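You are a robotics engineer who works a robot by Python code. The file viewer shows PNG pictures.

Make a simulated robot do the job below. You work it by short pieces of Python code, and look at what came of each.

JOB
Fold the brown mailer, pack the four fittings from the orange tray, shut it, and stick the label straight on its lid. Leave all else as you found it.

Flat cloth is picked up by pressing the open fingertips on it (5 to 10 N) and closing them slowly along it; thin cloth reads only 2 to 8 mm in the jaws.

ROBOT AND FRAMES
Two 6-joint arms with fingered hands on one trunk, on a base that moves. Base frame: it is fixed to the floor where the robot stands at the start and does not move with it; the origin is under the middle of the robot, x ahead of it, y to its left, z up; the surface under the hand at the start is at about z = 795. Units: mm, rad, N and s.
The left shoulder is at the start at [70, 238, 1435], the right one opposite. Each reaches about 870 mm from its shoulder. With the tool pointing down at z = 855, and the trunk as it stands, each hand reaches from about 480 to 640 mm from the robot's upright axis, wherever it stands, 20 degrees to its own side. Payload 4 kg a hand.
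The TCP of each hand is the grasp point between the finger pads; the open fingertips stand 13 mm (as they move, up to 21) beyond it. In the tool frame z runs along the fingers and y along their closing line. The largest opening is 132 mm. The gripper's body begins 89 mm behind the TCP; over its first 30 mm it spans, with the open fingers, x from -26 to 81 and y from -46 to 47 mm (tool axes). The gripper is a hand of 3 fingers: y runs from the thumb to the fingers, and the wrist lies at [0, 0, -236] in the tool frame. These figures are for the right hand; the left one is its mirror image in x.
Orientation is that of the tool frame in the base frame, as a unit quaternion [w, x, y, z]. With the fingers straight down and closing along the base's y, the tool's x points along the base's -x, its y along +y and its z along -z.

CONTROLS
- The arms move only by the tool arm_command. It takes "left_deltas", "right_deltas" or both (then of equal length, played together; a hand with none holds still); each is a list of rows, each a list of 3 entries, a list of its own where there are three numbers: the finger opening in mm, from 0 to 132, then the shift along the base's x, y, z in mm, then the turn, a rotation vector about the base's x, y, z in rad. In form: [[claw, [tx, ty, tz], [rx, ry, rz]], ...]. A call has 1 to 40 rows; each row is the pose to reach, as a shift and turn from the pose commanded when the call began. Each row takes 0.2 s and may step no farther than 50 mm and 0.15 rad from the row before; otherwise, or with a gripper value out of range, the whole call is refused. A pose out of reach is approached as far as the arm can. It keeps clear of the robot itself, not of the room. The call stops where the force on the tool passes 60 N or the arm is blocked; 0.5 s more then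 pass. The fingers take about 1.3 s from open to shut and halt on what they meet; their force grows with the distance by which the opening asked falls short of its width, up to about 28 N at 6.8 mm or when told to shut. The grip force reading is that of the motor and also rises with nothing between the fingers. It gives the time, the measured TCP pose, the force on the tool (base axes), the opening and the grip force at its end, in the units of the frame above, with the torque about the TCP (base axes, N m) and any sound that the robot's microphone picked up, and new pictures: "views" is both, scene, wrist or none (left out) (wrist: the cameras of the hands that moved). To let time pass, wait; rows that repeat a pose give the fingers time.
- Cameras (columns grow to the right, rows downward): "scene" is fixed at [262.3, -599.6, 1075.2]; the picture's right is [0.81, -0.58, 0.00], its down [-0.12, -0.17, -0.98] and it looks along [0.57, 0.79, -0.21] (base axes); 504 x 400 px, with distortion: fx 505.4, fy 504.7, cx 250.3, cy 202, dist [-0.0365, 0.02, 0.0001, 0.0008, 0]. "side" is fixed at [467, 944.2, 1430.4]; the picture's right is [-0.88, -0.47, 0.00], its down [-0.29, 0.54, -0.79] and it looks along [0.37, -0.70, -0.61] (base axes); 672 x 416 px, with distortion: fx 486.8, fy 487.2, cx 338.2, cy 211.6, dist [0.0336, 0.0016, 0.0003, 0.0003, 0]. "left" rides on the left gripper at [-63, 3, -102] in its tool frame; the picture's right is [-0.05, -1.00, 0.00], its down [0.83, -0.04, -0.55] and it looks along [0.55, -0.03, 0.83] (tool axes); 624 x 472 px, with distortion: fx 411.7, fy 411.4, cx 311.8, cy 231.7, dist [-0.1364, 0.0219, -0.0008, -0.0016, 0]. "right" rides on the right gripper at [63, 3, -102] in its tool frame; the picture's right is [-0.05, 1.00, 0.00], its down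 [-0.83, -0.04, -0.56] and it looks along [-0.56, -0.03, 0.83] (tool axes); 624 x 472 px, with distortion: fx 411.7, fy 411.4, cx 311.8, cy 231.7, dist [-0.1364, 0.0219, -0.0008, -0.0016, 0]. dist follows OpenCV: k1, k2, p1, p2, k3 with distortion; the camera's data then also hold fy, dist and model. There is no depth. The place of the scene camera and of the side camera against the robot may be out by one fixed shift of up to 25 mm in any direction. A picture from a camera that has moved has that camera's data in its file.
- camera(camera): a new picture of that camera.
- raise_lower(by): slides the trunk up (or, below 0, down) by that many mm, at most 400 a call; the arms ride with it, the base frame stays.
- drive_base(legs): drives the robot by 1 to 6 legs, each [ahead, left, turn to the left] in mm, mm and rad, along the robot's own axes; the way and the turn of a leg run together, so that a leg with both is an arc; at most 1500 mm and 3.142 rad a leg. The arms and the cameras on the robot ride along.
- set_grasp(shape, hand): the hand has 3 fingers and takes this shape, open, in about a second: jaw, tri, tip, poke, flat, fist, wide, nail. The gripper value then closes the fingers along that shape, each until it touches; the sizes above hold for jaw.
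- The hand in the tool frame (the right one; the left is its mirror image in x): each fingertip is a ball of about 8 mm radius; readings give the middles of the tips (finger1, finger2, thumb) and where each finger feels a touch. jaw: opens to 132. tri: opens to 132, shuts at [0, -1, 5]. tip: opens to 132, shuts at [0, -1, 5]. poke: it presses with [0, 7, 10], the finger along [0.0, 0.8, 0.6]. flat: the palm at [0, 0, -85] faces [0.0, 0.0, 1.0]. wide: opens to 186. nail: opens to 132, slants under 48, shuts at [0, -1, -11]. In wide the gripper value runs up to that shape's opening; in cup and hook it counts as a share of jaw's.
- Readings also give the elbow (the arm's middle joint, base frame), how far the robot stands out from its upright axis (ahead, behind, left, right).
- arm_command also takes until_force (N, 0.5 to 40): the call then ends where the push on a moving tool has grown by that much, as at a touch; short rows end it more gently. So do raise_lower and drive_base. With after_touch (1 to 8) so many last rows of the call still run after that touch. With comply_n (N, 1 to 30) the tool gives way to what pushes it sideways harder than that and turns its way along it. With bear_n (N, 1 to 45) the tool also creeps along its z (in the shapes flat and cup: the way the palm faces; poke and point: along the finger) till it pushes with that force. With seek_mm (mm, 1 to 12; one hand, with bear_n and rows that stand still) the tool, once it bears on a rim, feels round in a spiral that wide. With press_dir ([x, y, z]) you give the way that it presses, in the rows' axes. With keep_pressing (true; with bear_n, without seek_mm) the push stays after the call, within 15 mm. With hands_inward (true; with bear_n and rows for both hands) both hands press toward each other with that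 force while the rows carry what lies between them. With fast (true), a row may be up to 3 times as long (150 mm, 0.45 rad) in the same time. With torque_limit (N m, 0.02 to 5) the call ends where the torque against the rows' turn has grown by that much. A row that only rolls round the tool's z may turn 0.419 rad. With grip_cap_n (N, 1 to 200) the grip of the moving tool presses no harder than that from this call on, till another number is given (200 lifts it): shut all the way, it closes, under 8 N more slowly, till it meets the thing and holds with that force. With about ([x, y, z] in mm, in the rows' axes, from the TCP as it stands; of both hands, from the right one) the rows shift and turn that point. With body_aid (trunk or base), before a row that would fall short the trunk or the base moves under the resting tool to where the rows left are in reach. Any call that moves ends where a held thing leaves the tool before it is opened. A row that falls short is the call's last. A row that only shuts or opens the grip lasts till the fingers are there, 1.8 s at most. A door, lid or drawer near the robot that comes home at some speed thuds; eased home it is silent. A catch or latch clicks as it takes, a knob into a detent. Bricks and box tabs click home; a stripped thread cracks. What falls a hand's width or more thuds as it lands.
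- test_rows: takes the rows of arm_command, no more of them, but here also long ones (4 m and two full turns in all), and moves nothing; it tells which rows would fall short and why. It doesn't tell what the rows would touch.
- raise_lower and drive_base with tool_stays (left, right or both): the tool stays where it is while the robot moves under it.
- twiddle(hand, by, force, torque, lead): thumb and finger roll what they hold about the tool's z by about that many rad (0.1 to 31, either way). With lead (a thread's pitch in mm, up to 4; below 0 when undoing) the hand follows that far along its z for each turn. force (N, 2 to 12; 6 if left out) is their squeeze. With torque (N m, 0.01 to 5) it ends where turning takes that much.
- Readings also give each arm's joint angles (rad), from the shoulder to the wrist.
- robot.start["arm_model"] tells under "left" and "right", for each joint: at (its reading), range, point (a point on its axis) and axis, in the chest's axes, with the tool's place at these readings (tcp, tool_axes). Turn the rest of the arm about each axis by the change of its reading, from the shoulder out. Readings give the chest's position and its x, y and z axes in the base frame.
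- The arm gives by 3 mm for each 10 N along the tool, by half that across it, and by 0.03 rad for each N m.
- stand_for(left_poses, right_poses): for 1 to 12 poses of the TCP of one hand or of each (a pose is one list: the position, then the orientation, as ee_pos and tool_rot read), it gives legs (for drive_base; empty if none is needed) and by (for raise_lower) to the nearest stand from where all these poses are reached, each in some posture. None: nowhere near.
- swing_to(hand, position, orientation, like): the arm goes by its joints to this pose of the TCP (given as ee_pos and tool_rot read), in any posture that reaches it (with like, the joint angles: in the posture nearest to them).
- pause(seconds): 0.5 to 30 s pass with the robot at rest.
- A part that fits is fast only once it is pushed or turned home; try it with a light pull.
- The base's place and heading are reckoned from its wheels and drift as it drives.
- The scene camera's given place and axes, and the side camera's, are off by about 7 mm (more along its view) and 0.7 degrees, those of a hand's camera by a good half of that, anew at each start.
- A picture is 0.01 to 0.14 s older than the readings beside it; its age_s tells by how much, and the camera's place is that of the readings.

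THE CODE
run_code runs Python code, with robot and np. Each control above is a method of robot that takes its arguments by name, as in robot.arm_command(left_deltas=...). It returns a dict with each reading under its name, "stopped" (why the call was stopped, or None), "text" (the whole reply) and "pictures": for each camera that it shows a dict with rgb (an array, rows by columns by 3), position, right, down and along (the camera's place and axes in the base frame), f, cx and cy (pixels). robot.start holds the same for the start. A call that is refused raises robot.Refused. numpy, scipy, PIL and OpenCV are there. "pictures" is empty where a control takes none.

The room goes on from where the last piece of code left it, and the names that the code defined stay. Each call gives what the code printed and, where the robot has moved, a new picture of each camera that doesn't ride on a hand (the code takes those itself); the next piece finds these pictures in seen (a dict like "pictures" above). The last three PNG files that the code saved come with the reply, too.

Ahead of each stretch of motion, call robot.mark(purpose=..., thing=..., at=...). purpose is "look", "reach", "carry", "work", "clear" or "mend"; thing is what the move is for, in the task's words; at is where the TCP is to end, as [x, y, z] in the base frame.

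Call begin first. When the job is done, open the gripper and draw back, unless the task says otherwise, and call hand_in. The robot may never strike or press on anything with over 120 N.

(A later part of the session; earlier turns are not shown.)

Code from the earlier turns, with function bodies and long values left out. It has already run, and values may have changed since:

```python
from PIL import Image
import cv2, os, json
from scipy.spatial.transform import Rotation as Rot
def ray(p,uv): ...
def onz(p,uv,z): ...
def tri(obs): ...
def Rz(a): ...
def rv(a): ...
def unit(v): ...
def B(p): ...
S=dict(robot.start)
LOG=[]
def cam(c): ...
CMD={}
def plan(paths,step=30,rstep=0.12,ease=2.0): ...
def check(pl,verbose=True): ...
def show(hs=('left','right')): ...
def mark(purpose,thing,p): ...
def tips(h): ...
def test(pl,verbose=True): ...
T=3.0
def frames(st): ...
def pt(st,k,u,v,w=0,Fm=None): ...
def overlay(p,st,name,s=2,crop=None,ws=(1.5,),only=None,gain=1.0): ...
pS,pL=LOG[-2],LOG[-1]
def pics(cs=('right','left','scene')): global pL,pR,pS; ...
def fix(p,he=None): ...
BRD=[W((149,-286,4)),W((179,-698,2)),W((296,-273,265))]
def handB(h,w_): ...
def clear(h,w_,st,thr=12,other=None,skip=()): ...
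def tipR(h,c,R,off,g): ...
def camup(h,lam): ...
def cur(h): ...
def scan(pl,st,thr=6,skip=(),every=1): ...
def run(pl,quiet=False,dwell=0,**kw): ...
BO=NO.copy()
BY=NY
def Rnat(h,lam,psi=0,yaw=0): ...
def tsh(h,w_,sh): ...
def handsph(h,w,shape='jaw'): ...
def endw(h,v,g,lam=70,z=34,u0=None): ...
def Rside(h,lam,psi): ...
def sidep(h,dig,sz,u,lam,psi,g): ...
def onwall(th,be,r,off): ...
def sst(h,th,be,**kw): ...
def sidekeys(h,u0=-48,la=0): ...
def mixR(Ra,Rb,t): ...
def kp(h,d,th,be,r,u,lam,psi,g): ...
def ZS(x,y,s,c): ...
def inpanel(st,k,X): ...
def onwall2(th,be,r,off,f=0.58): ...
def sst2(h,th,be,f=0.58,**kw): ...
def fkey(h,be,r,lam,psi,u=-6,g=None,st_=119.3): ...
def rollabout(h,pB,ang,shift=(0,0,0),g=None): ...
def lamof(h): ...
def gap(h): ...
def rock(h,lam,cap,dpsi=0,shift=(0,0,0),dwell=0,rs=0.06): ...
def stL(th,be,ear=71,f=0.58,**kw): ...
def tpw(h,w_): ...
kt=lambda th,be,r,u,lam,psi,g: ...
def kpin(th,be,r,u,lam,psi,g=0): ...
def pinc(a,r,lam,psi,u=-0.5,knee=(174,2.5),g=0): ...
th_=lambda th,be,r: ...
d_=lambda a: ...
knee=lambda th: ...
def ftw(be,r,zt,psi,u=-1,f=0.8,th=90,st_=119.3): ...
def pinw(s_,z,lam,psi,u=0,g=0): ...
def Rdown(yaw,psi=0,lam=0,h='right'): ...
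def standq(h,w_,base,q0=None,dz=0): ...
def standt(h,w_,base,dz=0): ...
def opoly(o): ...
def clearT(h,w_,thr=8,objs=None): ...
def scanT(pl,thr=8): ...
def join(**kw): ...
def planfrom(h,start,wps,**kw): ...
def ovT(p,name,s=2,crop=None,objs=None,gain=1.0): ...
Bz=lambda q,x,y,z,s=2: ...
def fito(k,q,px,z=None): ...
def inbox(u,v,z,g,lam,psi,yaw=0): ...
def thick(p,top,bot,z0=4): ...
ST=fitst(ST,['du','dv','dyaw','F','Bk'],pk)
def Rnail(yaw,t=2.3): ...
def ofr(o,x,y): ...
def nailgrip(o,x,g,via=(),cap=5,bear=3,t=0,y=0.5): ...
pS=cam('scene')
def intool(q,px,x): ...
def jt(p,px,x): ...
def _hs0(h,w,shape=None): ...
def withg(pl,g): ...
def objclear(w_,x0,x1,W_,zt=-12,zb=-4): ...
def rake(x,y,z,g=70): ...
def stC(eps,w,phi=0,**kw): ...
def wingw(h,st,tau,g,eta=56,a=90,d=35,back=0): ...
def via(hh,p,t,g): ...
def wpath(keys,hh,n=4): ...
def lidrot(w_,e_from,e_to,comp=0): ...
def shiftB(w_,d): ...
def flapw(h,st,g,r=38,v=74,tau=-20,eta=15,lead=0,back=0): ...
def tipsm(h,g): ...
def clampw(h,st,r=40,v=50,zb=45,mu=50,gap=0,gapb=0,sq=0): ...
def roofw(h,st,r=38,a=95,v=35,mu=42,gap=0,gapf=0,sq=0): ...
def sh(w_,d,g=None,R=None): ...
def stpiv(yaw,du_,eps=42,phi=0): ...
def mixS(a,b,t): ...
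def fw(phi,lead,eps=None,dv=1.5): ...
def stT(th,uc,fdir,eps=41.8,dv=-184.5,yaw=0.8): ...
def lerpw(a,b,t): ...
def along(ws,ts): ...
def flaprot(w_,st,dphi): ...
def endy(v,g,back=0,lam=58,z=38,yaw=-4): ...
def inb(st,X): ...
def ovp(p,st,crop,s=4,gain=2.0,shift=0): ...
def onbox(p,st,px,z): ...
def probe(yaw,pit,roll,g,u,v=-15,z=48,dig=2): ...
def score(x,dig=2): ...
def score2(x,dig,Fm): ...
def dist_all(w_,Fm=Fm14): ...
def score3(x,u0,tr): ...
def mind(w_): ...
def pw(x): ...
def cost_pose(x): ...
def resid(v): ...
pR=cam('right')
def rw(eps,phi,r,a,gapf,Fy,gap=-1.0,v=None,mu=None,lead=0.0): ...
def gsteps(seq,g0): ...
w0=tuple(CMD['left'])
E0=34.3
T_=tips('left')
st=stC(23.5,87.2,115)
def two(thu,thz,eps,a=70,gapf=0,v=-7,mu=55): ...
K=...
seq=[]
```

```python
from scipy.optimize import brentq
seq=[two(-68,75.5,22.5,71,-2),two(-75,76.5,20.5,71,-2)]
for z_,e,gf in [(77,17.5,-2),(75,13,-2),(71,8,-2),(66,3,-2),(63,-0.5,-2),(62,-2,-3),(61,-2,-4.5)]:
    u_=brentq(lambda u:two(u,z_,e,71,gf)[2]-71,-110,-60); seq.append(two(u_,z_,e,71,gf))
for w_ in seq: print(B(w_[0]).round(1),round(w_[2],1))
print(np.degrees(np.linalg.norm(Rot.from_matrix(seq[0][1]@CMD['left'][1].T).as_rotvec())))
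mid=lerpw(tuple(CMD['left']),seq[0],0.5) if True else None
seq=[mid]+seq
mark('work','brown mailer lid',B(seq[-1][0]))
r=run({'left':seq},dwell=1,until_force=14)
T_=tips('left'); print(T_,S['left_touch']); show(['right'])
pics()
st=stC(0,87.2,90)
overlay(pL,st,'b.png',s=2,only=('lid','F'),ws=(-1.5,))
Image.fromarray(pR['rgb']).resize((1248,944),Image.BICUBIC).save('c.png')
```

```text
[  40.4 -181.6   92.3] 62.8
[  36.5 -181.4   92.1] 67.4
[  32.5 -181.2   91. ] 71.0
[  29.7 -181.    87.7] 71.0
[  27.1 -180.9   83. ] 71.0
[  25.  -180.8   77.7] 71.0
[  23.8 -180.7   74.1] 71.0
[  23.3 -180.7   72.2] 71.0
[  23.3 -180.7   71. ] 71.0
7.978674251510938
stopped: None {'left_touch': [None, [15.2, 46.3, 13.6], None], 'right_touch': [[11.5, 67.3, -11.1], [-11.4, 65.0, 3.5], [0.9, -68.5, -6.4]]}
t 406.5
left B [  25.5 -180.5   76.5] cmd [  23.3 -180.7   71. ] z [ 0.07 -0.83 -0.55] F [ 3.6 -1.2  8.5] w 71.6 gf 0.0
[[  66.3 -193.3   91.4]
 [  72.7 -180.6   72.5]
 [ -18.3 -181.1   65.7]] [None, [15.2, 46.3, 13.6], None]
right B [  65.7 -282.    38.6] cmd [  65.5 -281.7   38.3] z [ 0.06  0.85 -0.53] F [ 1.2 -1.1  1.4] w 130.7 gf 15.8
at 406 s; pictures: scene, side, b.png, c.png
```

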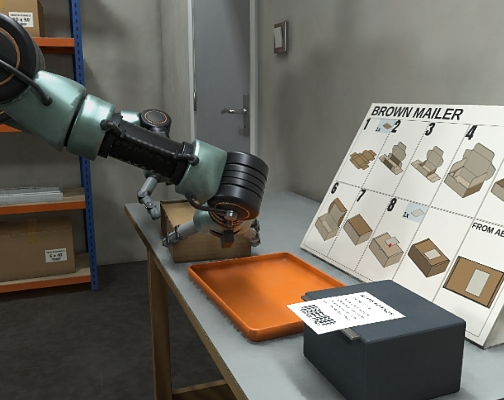

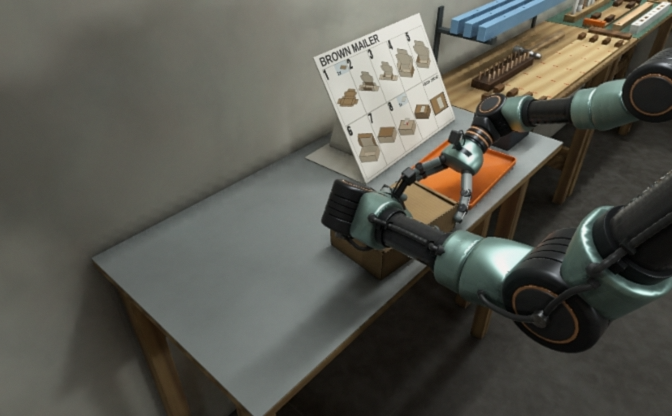

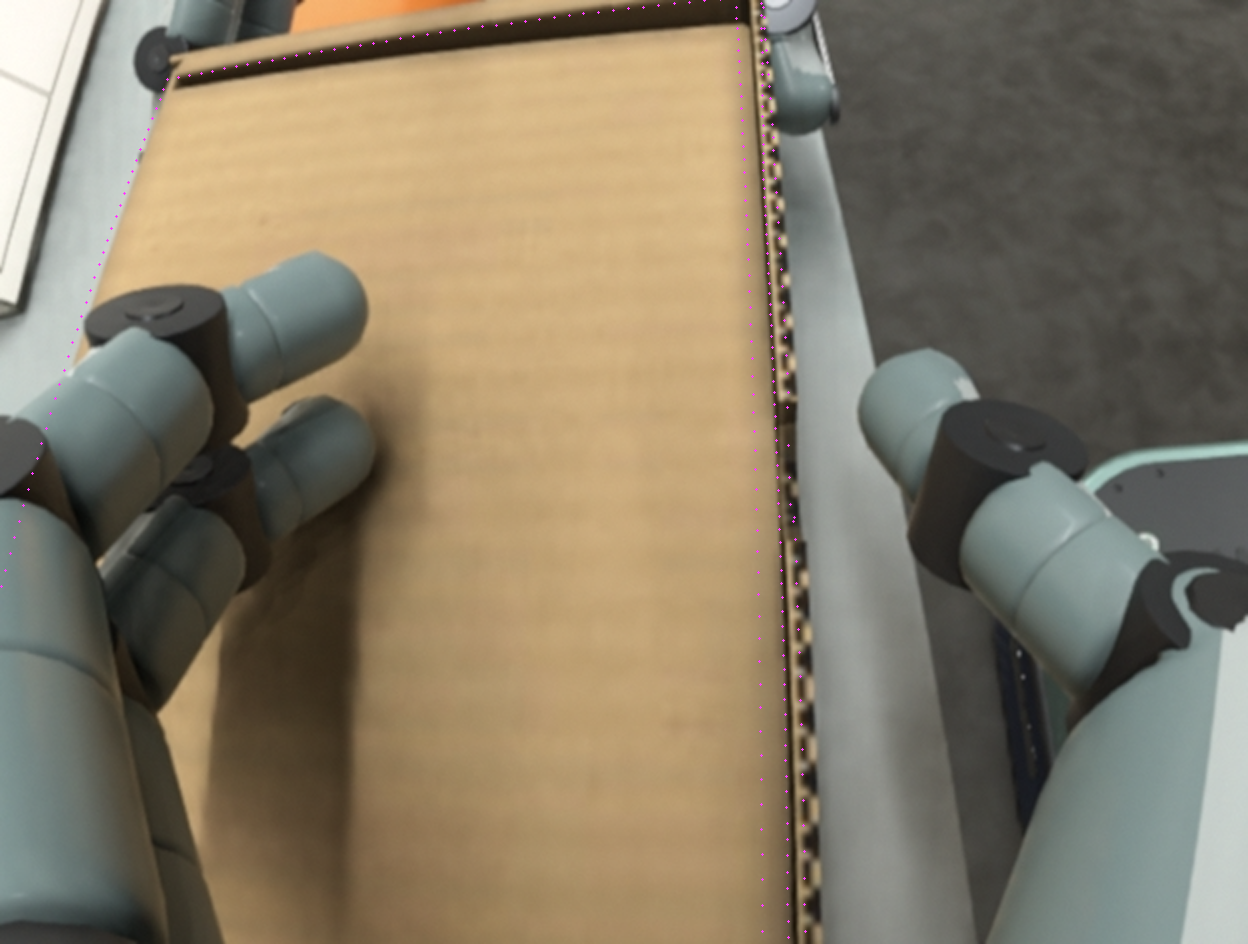

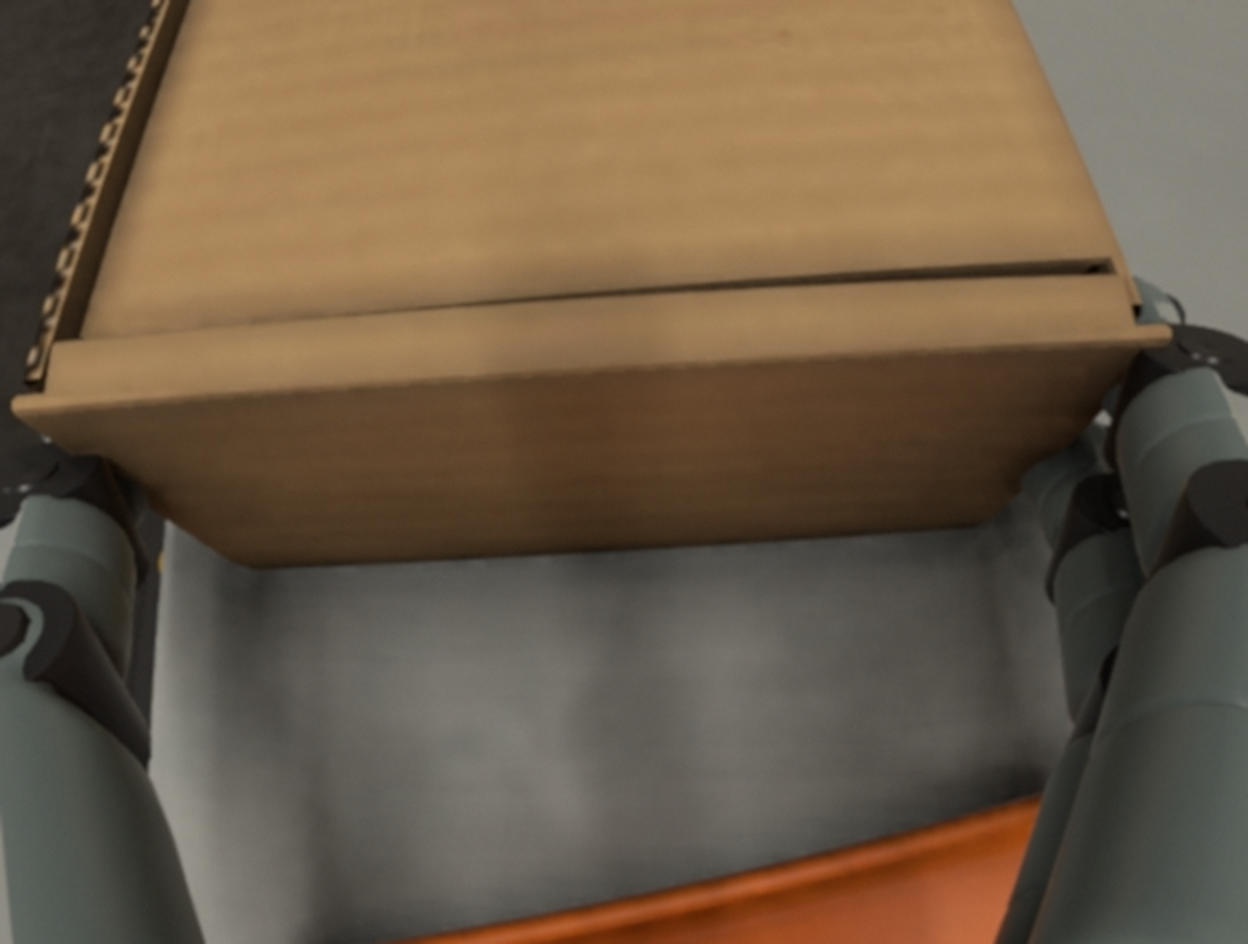

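```python
def zoom(p,c,s,name,gain=1.0):
    a=np.clip(np.asarray(p['rgb']).astype(float)*gain,0,255).astype(np.uint8)[c[1]:c[3],c[0]:c[2]]
    Image.fromarray(cv2.resize(a,None,fx=s,fy=s,interpolation=cv2.INTER_CUBIC)).save(name)
ims=[np.asarray(cam('scene')['rgb']).astype(float) for _ in range(8)]
pSa=dict(pS); pSa['rgb']=np.mean(ims,0).astype(np.uint8)
zoom(pSa,(270,260,480,400),6,'a.png')
zoom(pSa,(364,190,504,330),7,'b.png')
p0=robot.start['pictures']['side']
zoom(p0,(420,60,600,220),6,'c.png',1.3)
print(type(LOG),len(LOG))
```

```text
<class 'list'> 414
at 406 s; pictures: a.png, b.png, c.png
```

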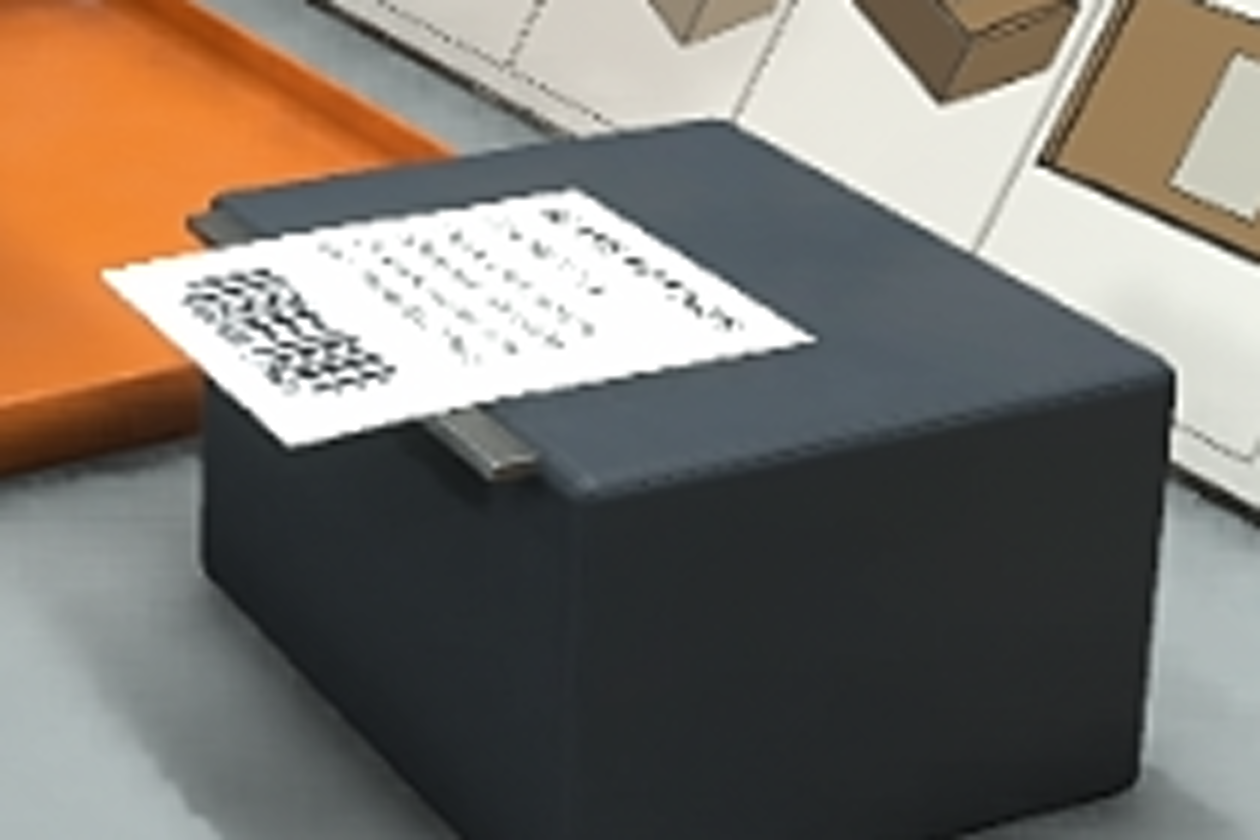

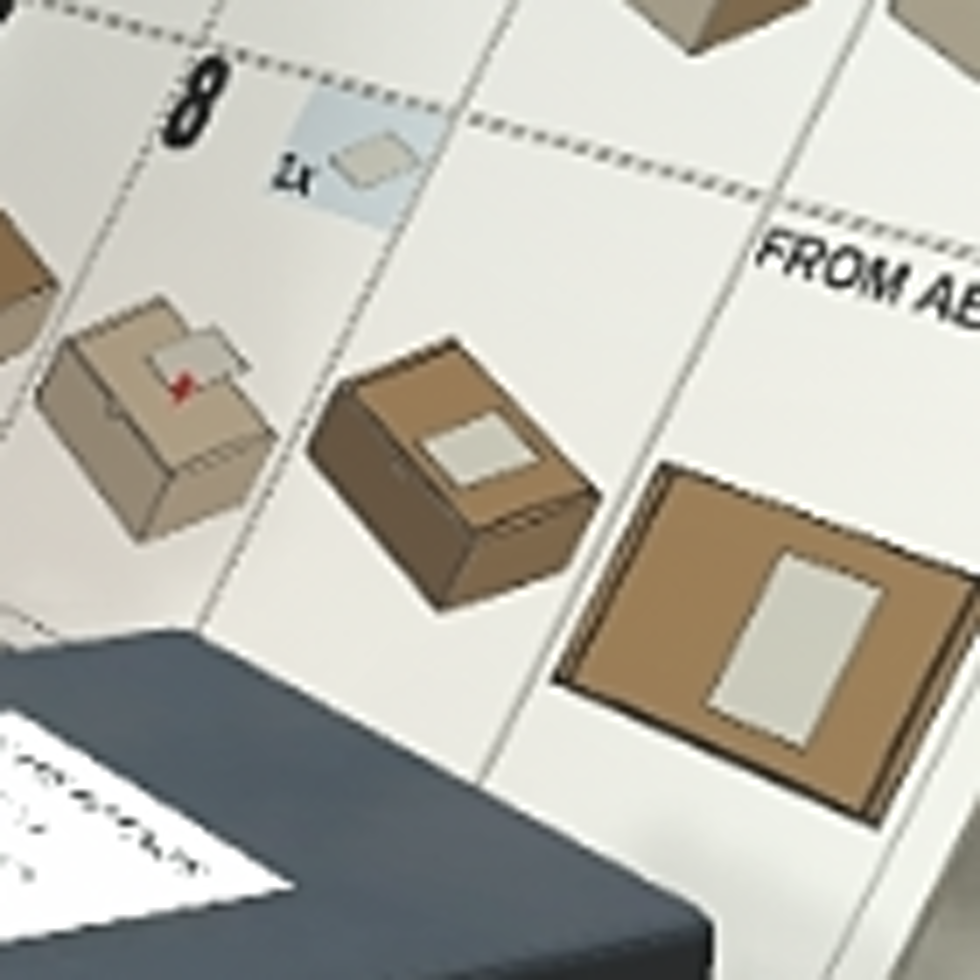

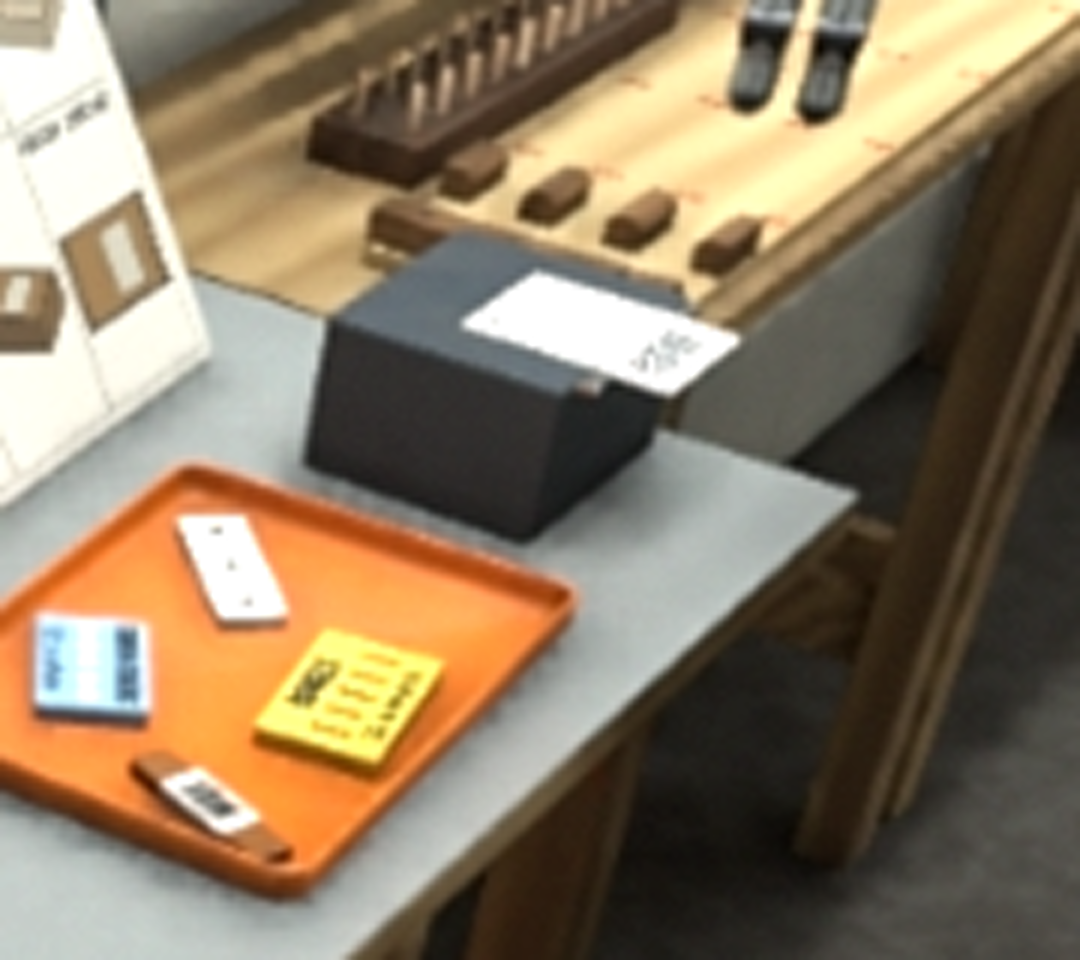

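```python
p0=dict(p0); p0['name']='side'; qS=fix(pS); qD=fix(p0)
zs=lambda x,y: np.array(ZS(x,y,6,(270,260))); zd=lambda x,y: np.array(ZS(x,y,6,(420,60)))
LP={'FL':((101,272),(670,394)),'FR':((290,447),(741,340)),'BR':((818,339),(540,270)),'BL':((572,188),(463,323))}
LB={}
for k,(a,b) in LP.items():
    X,e=tri([(qS,zs(*a)),(qD,zd(*b))]); LB[k]=B(X); print(k,B(X).round(1),np.round(e,1))
PP={'tFL':((212,197),(562,397)),'tFR':((580,497),(682,285)),'tBR':((1175,367),(462,232)),'tBL':((722,118),(330,318)),'bFL':((203,570),(528,541))}
PB={}
for k,(a,b) in PP.items():
    X,e=tri([(qS,zs(*a)),(qD,zd(*b))]); PB[k]=B(X); print(k,B(X).round(1),np.round(e,1))
for z in (70,73,76,79):
    Q=[B(onz(qS,zs(*LP[k][0]),BO[2]+z)) for k in ('FL','FR','BR','BL')]
    print(z,np.round(Q,1).tolist(),[round(np.linalg.norm(Q[i]-Q[(i+1)%4]),1) for i in range(4)], [round(np.degrees(np.arctan2(*(Q[(i+1)%4]-Q[i])[[1,0]])),1) for i in range(4)])
print('table z from printer foot',B(onz(qS,zs(203,570),BO[2])).round(1),B(onz(qS,zs(1138,783),BO[2])).round(1))
# sheet
e1=unit(BRD[1]-BRD[0]); n=unit(np.cross(e1,BRD[2]-BRD[0])); e2=np.cross(n,e1)
def onb(q,uv):
    d=ray(q,uv); t=((BRD[0]-q['position'])@n)/(d@n); X=q['position']+t*d-BRD[0]; return np.array([X@e1,X@e2])
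zb=lambda x,y: np.array(ZS(x,y,7,(364,190)))
for k,px in dict(TL=(662,463),BL=(553,682),BR=(879,830),lTL=(786,551),lTR=(884,588),lBR=(803,751),lBL=(706,706),R=(978,600)).items(): print(k,onb(qS,zb(*px)).round(1))
```

```text
FL [  38.8 -667.4   75.1] [0.5 0.5]
FR [  40.9 -733.3   74.6] [0.6 0.6]
BR [ 132.  -731.3   77.1] [0. 0.]
BL [ 129.8 -663.3   76.6] [0.2 0.2]
tFL [  71.1 -639.7   73. ] [0.9 0.9]
tFR [  77.3 -757.3   75.5] [3.6 3.6]
tBR [ 181.4 -752.3   73.2] [0.8 0.8]
tBL [ 177.4 -636.7   73.4] [0.8 0.8]
bFL [  70.7 -642.2    3.4] [0.4 0.4]
70 [[44.0, -655.9, 70.0], [45.8, -724.4, 70.0], [141.8, -718.3, 70.0], [138.4, -649.2, 70.0]] [np.float64(68.5), np.float64(96.2), np.float64(69.2), np.float64(94.7)] [np.float64(-88.5), np.float64(3.6), np.float64(92.7), np.float64(-175.9)]
73 [[41.3, -662.3, 73.0], [43.1, -729.8, 73.0], [137.6, -723.8, 73.0], [134.4, -655.7, 73.0]] [np.float64(67.5), np.float64(94.8), np.float64(68.2), np.float64(93.3)] [np.float64(-88.5), np.float64(3.6), np.float64(92.7), np.float64(-175.9)]
76 [[38.6, -668.7, 76.0], [40.3, -735.2, 76.0], [133.5, -729.3, 76.0], [130.3, -662.2, 76.0]] [np.float64(66.5), np.float64(93.4), np.float64(67.2), np.float64(91.9)] [np.float64(-88.5), np.float64(3.6), np.float64(92.7), np.float64(-175.9)]
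79 [[35.9, -675.1, 79.0], [37.6, -740.6, 79.0], [129.4, -734.8, 79.0], [126.3, -668.7, 79.0]] [np.float64(65.5), np.float64(92.0), np.float64(66.2), np.float64(90.6)] [np.float64(-88.5), np.float64(3.6), np.float64(92.7), np.float64(-175.9)]
table z from printer foot [  72.7 -637.     0. ] [ 185.5 -749.2    0. ]
TL [332.9  88.5]
BL [333.2  44.5]
BR [405.3  45.3]
lTL [365.1  81.9]
lTR [385.8  82.2]
lBR [386.   51.8]
lBL [364.8  52. ]
R [402.6  85.9]
at 406 s; pictures: none, as the robot has not moved
```

```python
for g in (0,30):
    o,nm=handsph('right',g)
    print(g)
    for a,n in zip(o,nm):
        if n[:2] in ('th','f1') : print(n,a.round(1),end=' | ')
    print()
print([(n,a.round(0).tolist()) for a,n in zip(o,nm) if n[:2] not in ('th','f1','f2')])
```

```text
0
f1_0tip [12.   8.3  4.7  8. ] | f1_0 [12.  13.  -0.7  7.5] | f1_0 [12.  17.6 -6.1  8. ] | f1_0 [ 12.   22.3 -11.6   8.5] | f1_1 [ 12.  27. -17.  10.] | f1_1 [ 12.   30.2 -24.5   9.5] | f1_1 [ 12.   33.5 -32.   10. ] | f1_1 [ 12.   36.8 -39.5  10.5] | f1_2 [ 12.  40. -47.  12.] | f1_2 [ 12.   38.2 -58.2  11. ] | f1_2 [ 12.   36.5 -69.5  11. ] | f1_2 [ 12.   34.8 -80.8  11. ] | th_0tip [ 0.  -8.3  4.   9. ] | th_0 [  0.  -10.5  -1.6   8.4] | th_0 [  0.  -12.6  -7.2   8.8] | th_0 [  0.  -14.8 -12.9   9.1] | th_1 [  0.  -17.  -18.5  10.5] | th_1 [  0.  -22.4 -25.1   9.9] | th_1 [  0.  -27.8 -31.8  10.2] | th_1 [  0.  -33.1 -38.4  10.6] | th_2 [  0.  -38.5 -45.   12. ] | th_2 [  0.  -36.1 -56.8  11. ] | th_2 [  0.  -33.8 -68.5  11. ] | th_2 [  0.  -31.4 -80.2  11. ] | 
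30
f1_0tip [12.  23.3  4.7  8. ] | f1_0 [12.  26.9 -0.5  7.5] | f1_0 [12.  30.5 -5.7  8. ] | f1_0 [ 12.   34.1 -10.9   8.5] | f1_1 [ 12.   37.7 -16.1  10. ] | f1_1 [ 12.   39.8 -23.9   9.5] | f1_1 [ 12.   41.9 -31.6  10. ] | f1_1 [ 12.   43.9 -39.3  10.5] | f1_2 [ 12.  46. -47.  12.] | f1_2 [ 12.   42.8 -58.2  11. ] | f1_2 [ 12.   39.5 -69.5  11. ] | f1_2 [ 12.   36.2 -80.8  11. ] | th_0tip [  0.  -23.3   4.    9. ] | th_0 [  0.  -25.1  -1.6   8.4] | th_0 [  0.  -26.8  -7.2   8.8] | th_0 [  0.  -28.6 -12.9   9.1] | th_1 [  0.  -30.3 -18.5  10.5] | th_1 [  0.  -34.6 -25.1   9.9] | th_1 [  0.  -38.9 -31.8  10.2] | th_1 [  0.  -43.2 -38.4  10.6] | th_2 [  0.  -47.5 -45.   12. ] | th_2 [  0.  -42.9 -56.8  11. ] | th_2 [  0.  -38.2 -68.5  11. ] | th_2 [  0.  -33.6 -80.2  11. ] | 
[('body', [0.0, -20.0, -110.0, 28.0]), ('body', [0.0, -20.0, -130.0, 28.0]), ('body', [0.0, 0.0, -110.0, 28.0]), ('body', [0.0, 0.0, -130.0, 28.0]), ('body', [0.0, 20.0, -110.0, 28.0]), ('body', [0.0, 20.0, -130.0, 28.0]), ('cuff', [0.0, 0.0, -150.0, 34.0]), ('cuff', [0.0, 0.0, -175.0, 34.0]), ('cuff', [0.0, 0.0, -200.0, 34.0]), ('wrist', [0.0, 0.0, -236.0, 55.0]), ('cam', [68.0, 3.0, -106.0, 17.0]), ('cam', [45.0, 0.0, -114.0, 8.0]), ('block', [-38.0, 0.0, -120.0, 13.0])]
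at 406 s; pictures: none, as the robot has not moved
```

```python
ST.update(du=71.0,dv=-179.5,dyaw=-3.2)
LC=np.array([85.4,-698.8,75.5]); LY=2.5; LL=92.; LW=66.5
def labR(psi):  # hand in the label's frame: thumb under, fingers on top
    z=np.array([np.cos(np.radians(psi)),np.sin(np.radians(psi)),0]); y=np.array([0,0,1.]); return np.array([np.cross(y,z),y,z]).T
def labw(Rl,tl,psi,pin=(-34,-8),g=0,back=0,up=0):
    R=Rl@labR(psi); c=tl+Rl@np.array([pin[0],pin[1],up])-R[:,2]*back
    return tipR('right',c,R,(0,0,4.3),g)
def onlid(theta,uf=48,v=-19,dz=0,yaw=0):
    "label frame, far edge at box u=uf, near end raised by theta"
    R0=Rz(np.radians(ST['dyaw']+yaw)); t0=np.array([ST['du'],ST['dv'],0]); Rl=R0@rv([0,np.radians(theta),0])
    far=t0+Rz(np.radians(ST['dyaw']))@np.array([uf,v,65.3+dz]); return Rl,far-Rl@np.array([LL/2,0,0])
Rl0=Rz(np.radians(LY))
wL=sh(tuple(CMD['left']),(60,0,3),g=0)
for psi in (35,45,55):
    wg=labw(Rl0,LC,psi); wq=labw(Rl0,LC,psi,back=70,g=40); wpz=labw(*onlid(26),psi)
    print('psi',psi,'grasp',B(wg[0]).round(),'place',B(wpz[0]).round(), clear('right',wpz,stC(0,90,90),10))
    for dz in (-100,-200,-300,-380):
        q0=[0.3,0.3,0,1.2,1.2,-1.2,-2]
        print('  dz',dz,'place',standq('right',wpz,(-488,-190,0),q0,dz),standt('right',wpz,(-488,-190,0),dz),'L',standq('left',wL,(-488,-190,0),None,dz),standt('left',wL,(-488,-190,0),dz))
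        print('      grasp',[(b,standq('right',wg,b,q0,dz)[1:],standt('right',wg,b,dz),standt('right',wq,b,dz)) for b in [(-488,-190,0),(-488,-300,0),(-488,-400,0)]])
```

```text
psi 35 grasp [  48. -711.   76.] place [  42. -207.  102.] {'F': (9, 'th_2')}
  dz -100 place ([-0.21, -0.4, 0.0, 1.92, 0.58, -0.87, -0.8], 2, 0.0) BODY L ([0.48, -0.06, 0.0, 1.21, 0.92, -1.54, -0.09], 0, 0.34) ok
      grasp [((-488, -190, 0), (6, 0.15), 'FAR', 'FAR'), ((-488, -300, 0), (0, 0.29), 'ok', 'ok'), ((-488, -400, 0), (0, 0.42), 'ok', 'ok')]
  dz -200 place ([-0.1, -0.4, 0.0, 2.13, 0.51, -1.17, -0.61], 20, 0.0) BODY L ([0.53, -0.08, 0.0, 1.44, 0.92, -1.71, 0.15], 0, 0.29) ok
      grasp [((-488, -190, 0), (0, 0.15), 'ok', 'JNT'), ((-488, -300, 0), (0, 0.05), 'ok', 'JNT'), ((-488, -400, 0), (0, 0.31), 'ok', 'JNT')]
  dz -300 place ([0.12, -0.4, 0.0, 2.27, 0.43, -1.47, -0.4], 31, 0.0) BODY L ([0.67, -0.08, 0.0, 1.56, 0.96, -1.85, 0.36], 0, 0.15) ok
      grasp [((-488, -190, 0), (14, 0.0), 'JNT', 'JNT'), ((-488, -300, 0), (28, 0.0), 'JNT', 'JNT'), ((-488, -400, 0), (10, 0.0), 'JNT', 'JNT')]
  dz -380 place ([0.37, -0.4, 0.0, 2.31, 0.37, -1.7, -0.22], 34, 0.0) BODY L ([0.82, -0.08, 0.0, 1.58, 1.01, -1.94, 0.52], 0, 0.07) ok
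      grasp [((-488, -190, 0), (28, 0.0), 'JNT', 'JNT'), ((-488, -300, 0), (45, 0.0), 'JNT', 'JNT'), ((-488, -400, 0), (30, 0.0), 'JNT', 'JNT')]
psi 45 grasp [  49. -711.   76.] place [  43. -208.  102.] {'F': (6, 'th_2'), 'lid': (6, 'th_2'), 'flap': (7, 'th_2')}
  dz -100 place ([-0.13, -0.24, 0.0, 1.85, 0.83, -0.95, -0.82], 0, 0.16) BODY L ([0.48, -0.06, 0.0, 1.21, 0.92, -1.54, -0.09], 0, 0.34) ok
      grasp [((-488, -190, 0), (27, 0.15), 'FAR', 'FAR'), ((-488, -300, 0), (0, 0.47), 'ok', 'ok'), ((-488, -400, 0), (0, 0.52), 'ok', 'ok')]
  dz -200 place ([-0.07, -0.34, 0.0, 2.1, 0.62, -1.2, -0.61], 0, 0.06) BODY L ([0.53, -0.08, 0.0, 1.44, 0.92, -1.71, 0.15], 0, 0.29) ok
      grasp [((-488, -190, 0), (0, 0.44), 'ok', 'FAR'), ((-488, -300, 0), (0, 0.27), 'ok', 'ok'), ((-488, -400, 0), (0, 0.41), 'ok', 'ok')]
  dz -300 place ([0.12, -0.4, 0.0, 2.25, 0.5, -1.47, -0.42], 5, 0.0) BODY L ([0.67, -0.08, 0.0, 1.56, 0.96, -1.85, 0.36], 0, 0.15) ok
      grasp [((-488, -190, 0), (0, 0.18), 'ok', 'ok'), ((-488, -300, 0), (4, 0.0), 'JNT', 'JNT'), ((-488, -400, 0), (0, 0.13), 'ok', 'JNT')]
  dz -380 place ([0.34, -0.4, 0.0, 2.29, 0.46, -1.68, -0.24], 9, 0.0) BODY L ([0.82, -0.08, 0.0, 1.58, 1.01, -1.94, 0.52], 0, 0.07) ok
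      grasp [((-488, -190, 0), (2, 0.0), 'JNT', 'JNT'), ((-488, -300, 0), (21, 0.0), 'JNT', 'JNT'), ((-488, -400, 0), (14, 0.0), 'JNT', 'JNT')]
psi 55 grasp [  49. -712.   76.] place [  43. -209.  101.] {'F': (2, 'th_2'), 'lid': (1, 'th_2'), 'flap': (2, 'th_2')}
  dz -100 place ([-0.05, -0.12, 0.0, 1.73, 1.08, -1.03, -0.89], 0, 0.29) ok L ([0.48, -0.06, 0.0, 1.21, 0.92, -1.54, -0.09], 0, 0.34) ok
      grasp [((-488, -190, 0), (49, 0.15), 'FAR', 'FAR'), ((-488, -300, 0), (4, 0.15), 'FAR', 'FAR'), ((-488, -400, 0), (0, 0.64), 'ok', 'ok')]
  dz -200 place ([0.01, -0.16, 0.0, 1.99, 0.91, -1.21, -0.6], 0, 0.24) ok L ([0.53, -0.08, 0.0, 1.44, 0.92, -1.71, 0.15], 0, 0.29) ok
      grasp [((-488, -190, 0), (16, 0.15), 'FAR', 'FAR'), ((-488, -300, 0), (0, 0.46), 'ok', 'ok'), ((-488, -400, 0), (0, 0.52), 'ok', 'ok')]
  dz -300 place ([0.17, -0.21, 0.0, 2.16, 0.79, -1.42, -0.35], 0, 0.19) BODY L ([0.67, -0.08, 0.0, 1.56, 0.96, -1.85, 0.36], 0, 0.15) ok
      grasp [((-488, -190, 0), (0, 0.28), 'ok', 'FAR'), ((-488, -300, 0), (0, 0.26), 'ok', 'ok'), ((-488, -400, 0), (0, 0.36), 'ok', 'JNT')]
  dz -380 place ([0.36, -0.23, 0.0, 2.22, 0.73, -1.59, -0.16], 0, 0.17) BODY L ([0.82, -0.08, 0.0, 1.58, 1.01, -1.94, 0.52], 0, 0.07) ok
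      grasp [((-488, -190, 0), (0, 0.39), 'ok', 'ok'), ((-488, -300, 0), (0, 0.08), 'ok', 'JNT'), ((-488, -400, 0), (0, 0.17), 'ok', 'JNT')]
at 406 s; pictures: scene, side
```

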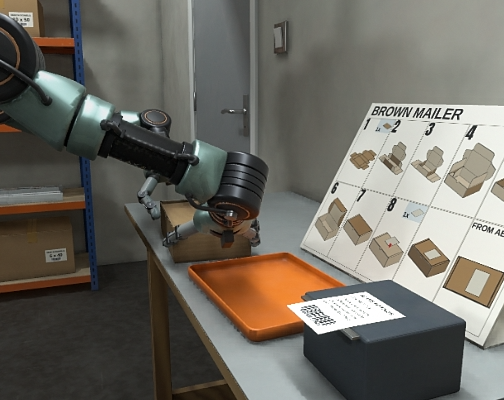

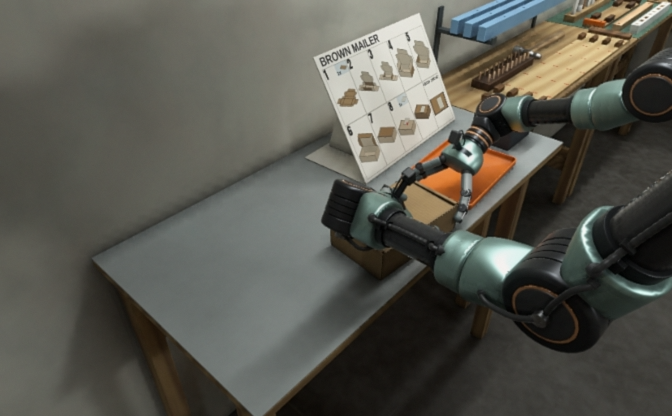

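```python
import itertools, time
def feas(h,w_,b,dz,q0):
    q,e,m=standq(h,w_,b,q0,dz); return (min(m,q[1]+0.15+0.15) if e<1 else -1),q
t0=time.time(); res=[]
def Lp(elev,yaw=0):
    R=Rz(np.radians(ST['dyaw']+yaw))@camup('left',90-elev)
    return tipR('left',np.array([ST['du']+38,ST['dv']-2,80]),R,(12,8.3,4.7),0)
for psi in (35,45,52):
    wg=labw(Rl0,LC,psi); wq=labw(Rl0,LC,psi,back=50,g=40); wpz=labw(*onlid(27),psi)
    for b in itertools.product((-540,-488,-440),(-260,-190,-120,-50),(-24,-16,-8,0)):
        for dz in (-150,-250):
            m3,q3=feas('right',wpz,b,dz,[0,-0.1,0,2,0.9,-1.2,-0.6])
            if m3<0.15: continue
            m4,q4=feas('left',Lp(30),b,dz,[0.5,-0.08,0,1.44,0.92,-1.7,0.15])
            if m4<0.15: continue
            m1,q1=feas('right',wg,b,dz,[0.1,0.7,0,1.0,1.5,-1.6,-2])
            m2,q2=feas('right',wq,b,dz,q1)
            res.append((min(m1,m2,m3,m4),psi,b,dz,round(m1,2),round(m2,2),round(m3,2),round(m4,2),q1))
res.sort(key=lambda r:-r[0]); print(time.time()-t0,len(res))
for r_ in res[:25]: print(r_)
```

```text
10.631378173828125 26
(-1, 35, (-540, -120, 0), -150, -1, -1, 0.19, 0.15, [0.63, 0.8, 0.0, 0.19, 2.27, -1.43, -2.03])
(-1, 35, (-540, -50, -8), -150, -1, -1, 0.24, 0.17, [0.79, 0.72, 0.0, 0.19, 2.08, -1.3, -1.97])
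(-1, 35, (-540, -50, -8), -250, -1, -1, 0.23, 0.16, [0.93, 0.78, 0.0, 0.19, 2.0, -1.41, -1.84])
(-1, 45, (-540, -120, 0), -150, -1, -1, 0.33, 0.15, [0.67, 0.82, 0.0, 0.19, 2.16, -1.5, -2.0])
(-1, 45, (-540, -50, -16), -150, -1, -1, 0.15, 0.33, [0.92, 0.58, 0.0, 0.19, 1.84, -1.3, -1.93])
(-1, 45, (-540, -50, -8), -150, -1, -1, 0.35, 0.17, [0.81, 0.74, 0.0, 0.19, 1.99, -1.37, -1.95])
(-1, 45, (-540, -50, -8), -250, -1, -1, 0.36, 0.16, [0.96, 0.79, 0.0, 0.19, 1.93, -1.49, -1.83])
(-1, 45, (-488, -50, -16), -150, -1, -1, 0.17, 0.3, [0.87, 0.64, 0.0, 0.19, 1.88, -1.42, -1.96])
(-1, 45, (-440, -50, -16), -150, -1, -1, 0.2, 0.26, [0.82, 0.69, 0.0, 0.19, 1.92, -1.53, -1.98])
(-1, 45, (-440, -50, -16), -250, -1, -1, 0.16, 0.25, [0.97, 0.74, 0.0, 0.19, 1.88, -1.65, -1.85])
(-1, 52, (-540, -190, 0), -150, -1, -1, 0.16, 0.26, [0.71, 0.75, 0.0, 0.19, 2.07, -1.61, -2.02])
(-1, 52, (-540, -120, -8), -150, -1, -1, 0.19, 0.29, [0.83, 0.68, 0.0, 0.19, 1.92, -1.49, -1.97])
(-1, 52, (-540, -120, -8), -250, -1, -1, 0.16, 0.29, [0.98, 0.73, 0.0, 0.19, 1.88, -1.61, -1.84])
(-1, 52, (-540, -120, 0), -150, -1, -1, 0.39, 0.15, [0.69, 0.83, 0.0, 0.19, 2.09, -1.55, -1.99])
(-1, 52, (-540, -50, -16), -150, -1, -1, 0.2, 0.33, [0.94, 0.59, 0.0, 0.19, 1.79, -1.36, -1.93])
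(-1, 52, (-540, -50, -16), -250, -1, -1, 0.18, 0.33, [1.07, 0.63, 0.0, 0.19, 1.76, -1.47, -1.81])
(-1, 52, (-540, -50, -8), -150, -1, -1, 0.39, 0.17, [0.83, 0.74, 0.0, 0.19, 1.93, -1.42, -1.95])
(-1, 52, (-540, -50, -8), -250, -1, -1, 0.41, 0.16, [0.97, 0.79, 0.0, 0.19, 1.88, -1.54, -1.82])
(-1, 52, (-488, -120, -8), -150, -1, -1, 0.19, 0.27, [0.77, 0.73, 0.0, 0.19, 1.97, -1.61, -2.0])
(-1, 52, (-488, -120, -8), -250, -1, -1, 0.16, 0.26, [0.92, 0.78, 0.0, 0.19, 1.92, -1.73, -1.87])
(-1, 52, (-488, -50, -16), -150, -1, -1, 0.23, 0.3, [0.89, 0.64, 0.0, 0.19, 1.82, -1.48, -1.95])
(-1, 52, (-488, -50, -16), -250, -1, -1, 0.21, 0.3, [1.03, 0.68, 0.0, 0.19, 1.79, -1.59, -1.83])
(-1, 52, (-440, -120, -8), -150, -1, -1, 0.2, 0.25, [0.71, 0.77, 0.0, 0.19, 2.01, -1.72, -2.03])
(-1, 52, (-440, -120, -8), -250, -1, -1, 0.16, 0.21, [0.87, 0.83, 0.0, 0.19, 1.97, -1.84, -1.89])
(-1, 52, (-440, -50, -16), -150, -1, -1, 0.26, 0.26, [0.84, 0.69, 0.0, 0.19, 1.86, -1.58, -1.98])
at 406 s; pictures: none, as the robot has not moved
```

```python
for psi in (40,48):
    wpz=labw(*onlid(27),psi); wl=Lp(28)
    for dz in (-110,):
        for u in (-560,-520,-488):
            print(psi,dz,u,[(v,standq('right',wpz,(u,v,0),[0,-0.1,0,2,0.9,-1.2,-0.6],dz)[0][1],standq('left',wl,(u,v,0),[0.5,-0.08,0,1.44,0.92,-1.7,0.15],dz)[0][1::2],standt('right',wpz,(u,v,0),dz),standt('left',wl,(u,v,0),dz)) for v in (-170,-150,-130)])
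    wg=labw(Rl0,LC,psi); wq=labw(Rl0,LC,psi,back=60,g=40)
    for dz in (-110,-140):
        for b in [(-488,-300,0),(-488,-340,0),(-488,-380,0),(-520,-380,0)]:
            print('  ',psi,dz,b,standq('right',wg,b,[0.1,0.7,0,1.0,1.5,-1.6,-2],dz),standq('right',wq,b,[0.1,0.7,0,1.0,1.5,-1.6,-2],dz),standt('right',wg,b,dz),standt('right',wq,b,dz))
```

```text
40 -110 -560 [(-170, -0.19, [-0.06, 0.19, -1.36], 'BODY', 'FAR'), (-150, -0.13, [-0.09, 0.19, -1.33], 'ok', 'FAR'), (-130, -0.06, [-0.13, 0.19, -1.3], 'ok', 'FAR')]
40 -110 -520 [(-170, -0.22, [-0.07, 0.63, -1.52], 'BODY', 'ok'), (-150, -0.15, [-0.1, 0.6, -1.49], 'ok', 'ok'), (-130, -0.07, [-0.13, 0.57, -1.45], 'ok', 'ok')]
40 -110 -488 [(-170, -0.25, [-0.07, 0.94, -1.59], 'BODY', 'ok'), (-150, -0.17, [-0.11, 0.92, -1.56], 'ok', 'ok'), (-130, -0.08, [-0.15, 0.9, -1.54], 'ok', 'ok')]
   40 -110 (-488, -300, 0) ([0.06, 0.69, 0.0, 0.97, 2.5, -1.18, -2.0], 0, 0.36) ([-0.04, 0.78, 0.0, 0.94, 2.64, -1.26, -2.06], 0, 0.23) ok ok
   40 -110 (-488, -340, 0) ([-0.02, 0.65, 0.0, 1.13, 2.49, -1.06, -1.99], 0, 0.38) ([-0.13, 0.76, 0.0, 1.13, 2.65, -1.13, -2.07], 0, 0.21) ok ok
   40 -110 (-488, -380, 0) ([-0.07, 0.6, 0.0, 1.26, 2.44, -0.96, -1.96], 0, 0.43) ([-0.2, 0.72, 0.0, 1.27, 2.63, -1.02, -2.06], 0, 0.23) ok ok
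   40 -110 (-520, -380, 0) ([0.06, 0.55, 0.0, 1.15, 2.35, -1.0, -1.93], 0, 0.51) ([-0.07, 0.67, 0.0, 1.18, 2.53, -1.05, -2.0], 0, 0.34) ok ok
   40 -140 (-488, -300, 0) ([-0.01, 0.75, 0.0, 1.12, 2.56, -1.1, -1.95], 0, 0.3) ([-0.13, 0.86, 0.0, 1.09, 2.73, -1.18, -2.03], 0, 0.14) ok ok
   40 -140 (-488, -340, 0) ([-0.07, 0.72, 0.0, 1.26, 2.53, -0.98, -1.93], 0, 0.33) ([-0.21, 0.84, 0.0, 1.26, 2.74, -1.05, -2.05], 0, 0.12) ok ok
   40 -140 (-488, -380, 0) ([-0.11, 0.66, 0.0, 1.38, 2.47, -0.89, -1.91], 0, 0.39) ([-0.26, 0.8, 0.0, 1.39, 2.71, -0.94, -2.05], 0, 0.15) ok ok
   40 -140 (-520, -380, 0) ([0.02, 0.61, 0.0, 1.27, 2.37, -0.93, -1.86], 0, 0.5) ([-0.12, 0.74, 0.0, 1.3, 2.58, -0.97, -1.96], 0, 0.28) ok ok
48 -110 -560 [(-170, -0.1, [-0.06, 0.19, -1.36], 'ok', 'FAR'), (-150, -0.04, [-0.09, 0.19, -1.33], 'ok', 'FAR'), (-130, 0.02, [-0.13, 0.19, -1.3], 'ok', 'FAR')]
48 -110 -520 [(-170, -0.12, [-0.07, 0.63, -1.52], 'ok', 'ok'), (-150, -0.05, [-0.1, 0.6, -1.49], 'ok', 'ok'), (-130, 0.02, [-0.13, 0.57, -1.45], 'ok', 'ok')]
48 -110 -488 [(-170, -0.13, [-0.07, 0.94, -1.59], 'ok', 'ok'), (-150, -0.05, [-0.11, 0.92, -1.56], 'ok', 'ok'), (-130, 0.02, [-0.15, 0.9, -1.54], 'ok', 'ok')]
   48 -110 (-488, -300, 0) ([0.24, 0.66, 0.0, 0.73, 2.35, -1.43, -2.0], 0, 0.51) ([0.24, 0.73, 0.0, 0.6, 2.4, -1.56, -2.05], 0, 0.45) ok ok
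   48 -110 (-488, -340, 0) ([0.13, 0.64, 0.0, 0.95, 2.37, -1.29, -1.96], 0, 0.49) ([0.07, 0.73, 0.0, 0.88, 2.47, -1.38, -2.01], 0, 0.39) ok ok
   48 -110 (-488, -380, 0) ([0.06, 0.59, 0.0, 1.1, 2.34, -1.18, -1.93], 0, 0.52) ([-0.03, 0.7, 0.0, 1.07, 2.48, -1.25, -1.99], 0, 0.38) ok ok
   48 -110 (-520, -380, 0) ([0.19, 0.55, 0.0, 0.96, 2.26, -1.22, -1.92], 0, 0.6) ([0.12, 0.65, 0.0, 0.94, 2.39, -1.3, -1.97], 0, 0.48) ok ok
   48 -140 (-488, -300, 0) ([0.16, 0.72, 0.0, 0.91, 2.42, -1.34, -1.92], 0, 0.45) ([0.11, 0.8, 0.0, 0.82, 2.51, -1.45, -1.97], 0, 0.36) ok ok
   48 -140 (-488, -340, 0) ([0.07, 0.69, 0.0, 1.09, 2.42, -1.21, -1.89], 0, 0.45) ([-0.01, 0.79, 0.0, 1.04, 2.55, -1.3, -1.96], 0, 0.31) ok ok
   48 -140 (-488, -380, 0) ([0.01, 0.65, 0.0, 1.23, 2.38, -1.11, -1.86], 0, 0.48) ([-0.09, 0.77, 0.0, 1.21, 2.55, -1.18, -1.95], 0, 0.31) ok ok
   48 -140 (-520, -380, 0) ([0.14, 0.6, 0.0, 1.11, 2.29, -1.16, -1.84], 0, 0.57) ([0.05, 0.71, 0.0, 1.09, 2.44, -1.22, -1.9], 0, 0.42) ok ok
at 406 s; pictures: scene, side
```

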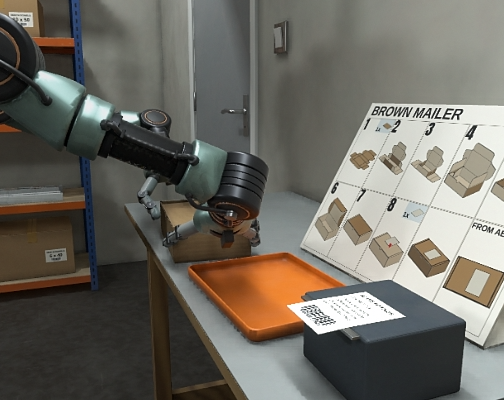

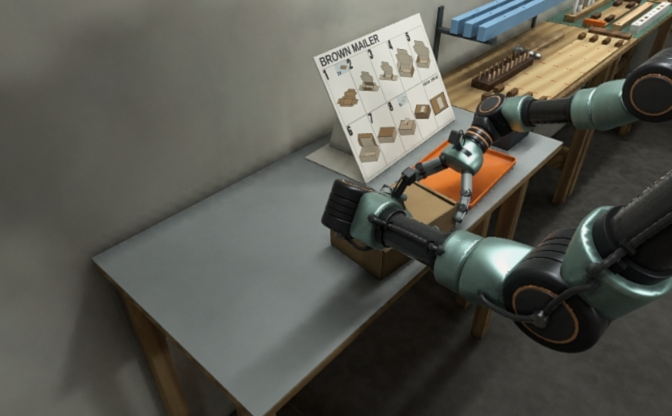

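```python
def labd(h,w_,Rl,tl):
    X,r,nm=handB(h,w_); Y=(X-tl)@Rl; d=np.linalg.norm(np.c_[np.maximum(abs(Y[:,0])-LL/2,0),np.maximum(abs(Y[:,1])-LW/2,0),Y[:,2]],axis=1)-r
    o={}
    for k in ('f1','f2','th','bo','bl','ca'):
        ix=[i for i,n in enumerate(nm) if n.startswith(k)]; i=ix[np.argmin(d[ix])]; o[nm[i]]=round(float(d[i]),1)
    return o
def boxp(u,v,z): return Rz(np.radians(ST['dyaw']))@np.array([u,v,z])+[ST['du'],ST['dv'],0]
def Lpress(u,v,z,elev=28,roll=0,yaw=0,g=6):
    R=Rz(np.radians(ST['dyaw']+yaw))@camup('left',90-elev)@Rz(np.radians(roll))
    return tipR('left',boxp(u,v,z),R,tipsm('left',g)[1],g)
Rl,tl=onlid(28); wpz=labw(Rl,tl,45)
print(tipsm('left',6), (Rz(BY).T@CMD['left'][1]).round(2))
for roll in (-30,-15,0,15,30):
    w_=Lpress(42,-5,65.3+11,roll=roll)
    print(roll,(Rz(BY).T@w_[1])[:,1].round(2),labd('left',w_,Rl,tl),clear('left',w_,stC(0,90,90),15,wpz),standq('left',w_,(-488,-150,0),[0.5,-0.08,0,1.44,0.92,-1.7,0.15],-120))
```

```text
[[-12.          11.30909091   4.7       ]
 [ 12.          11.30909091   4.7       ]
 [ -0.         -11.30909091   4.        ]] [[ 0.19  0.98  0.07]
 [ 0.56 -0.05 -0.83]
 [-0.81  0.2  -0.55]]
-30 [ 0.88  0.19 -0.44] {'f1_0tip': 20.7, 'f2_0tip': -1.1, 'th_0tip': 8.7, 'body': 67.3, 'block': 91.7, 'cam': 115.2} {'Bk': (6, 'f2_1'), 'lid': (3, 'f2_0tip'), 'other': (29, 'th_0tip', 'f2_0tip')} ([0.69, -0.12, 0.0, 0.89, 0.99, -1.56, 0.55], 0, 0.28)
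-15 [ 0.97  0.07 -0.23] {'f1_0tip': 19.9, 'f2_0tip': -1.1, 'th_0tip': 3.0, 'body': 64.5, 'block': 93.5, 'cam': 110.5} {'Bk': (9, 'f2_1'), 'lid': (3, 'f2_0tip'), 'other': (26, 'th_0tip', 'f2_0tip')} ([0.67, -0.12, 0.0, 0.92, 0.99, -1.56, 0.29], 0, 0.28)
0 [ 1.   -0.06  0.  ] {'f1_0tip': 17.6, 'f2_0tip': -1.1, 'th_0tip': -3.1, 'body': 62.8, 'block': 95.2, 'cam': 101.5} {'Bk': (13, 'f2_1'), 'lid': (3, 'f2_0tip'), 'other': (27, 'th_0tip', 'f2_0tip')} ([0.66, -0.12, 0.0, 0.94, 0.99, -1.57, 0.03], 0, 0.28)
15 [ 0.96 -0.18  0.23] {'f1_0tip': 14.1, 'f2_0tip': -1.1, 'th_0tip': -8.9, 'body': 62.5, 'block': 96.7, 'cam': 90.0} {'lid': (3, 'f2_0tip'), 'other': (30, 'th_0tip', 'f2_0tip')} ([0.65, -0.12, 0.0, 0.95, 0.99, -1.57, -0.23], 0, 0.28)
30 [ 0.85 -0.28  0.44] {'f1_0tip': 9.5, 'f2_0tip': -1.1, 'th_1': -5.9, 'body': 63.4, 'block': 97.8, 'cam': 78.2} {'lid': (2, 'th_0tip')} ([0.64, -0.12, 0.0, 0.95, 0.99, -1.57, -0.5], 0, 0.29)
at 406 s; pictures: none, as the robot has not moved
```

```python
wWait=Lpress(35,-12,150,roll=-18,g=8)
c0=tuple(CMD['left'])
pl=plan({'left':[sh(c0,(0,0,22),g=71),wWait]},step=26)
scan(pl,stC(0,90,90),10); check(pl)
mark('clear','brown mailer lid',B(wWait[0]))
r=run(pl)
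pics()
Image.fromarray(pL['rgb']).resize((1248,944),Image.BICUBIC).save('b.png')
Image.fromarray(pR['rgb']).resize((1248,944),Image.BICUBIC).save('c.png')
```

```text
left clear: {'lid': (4, 'f2_0tip', 0)}
left rows 8 min margin 0.34 at 1, err 0.0, max dq 0.14 q [ 0.65 -0.06  0.    0.82  1.04 -1.54  0.22]
stopped: None {'right_touch': [[12.5, 65.8, -11.9], [-10.9, 66.1, 2.8], [1.4, -69.5, -7.0]]}
t 408.7
left B [  96.7 -195.6  161. ] cmd [  97.1 -196.   165.6] z [-0.07 -0.88 -0.47] F [ 1.1  0.6 -0.5] w 8.3 gf 0.0
at 409 s; pictures: scene, side, b.png, c.png
```

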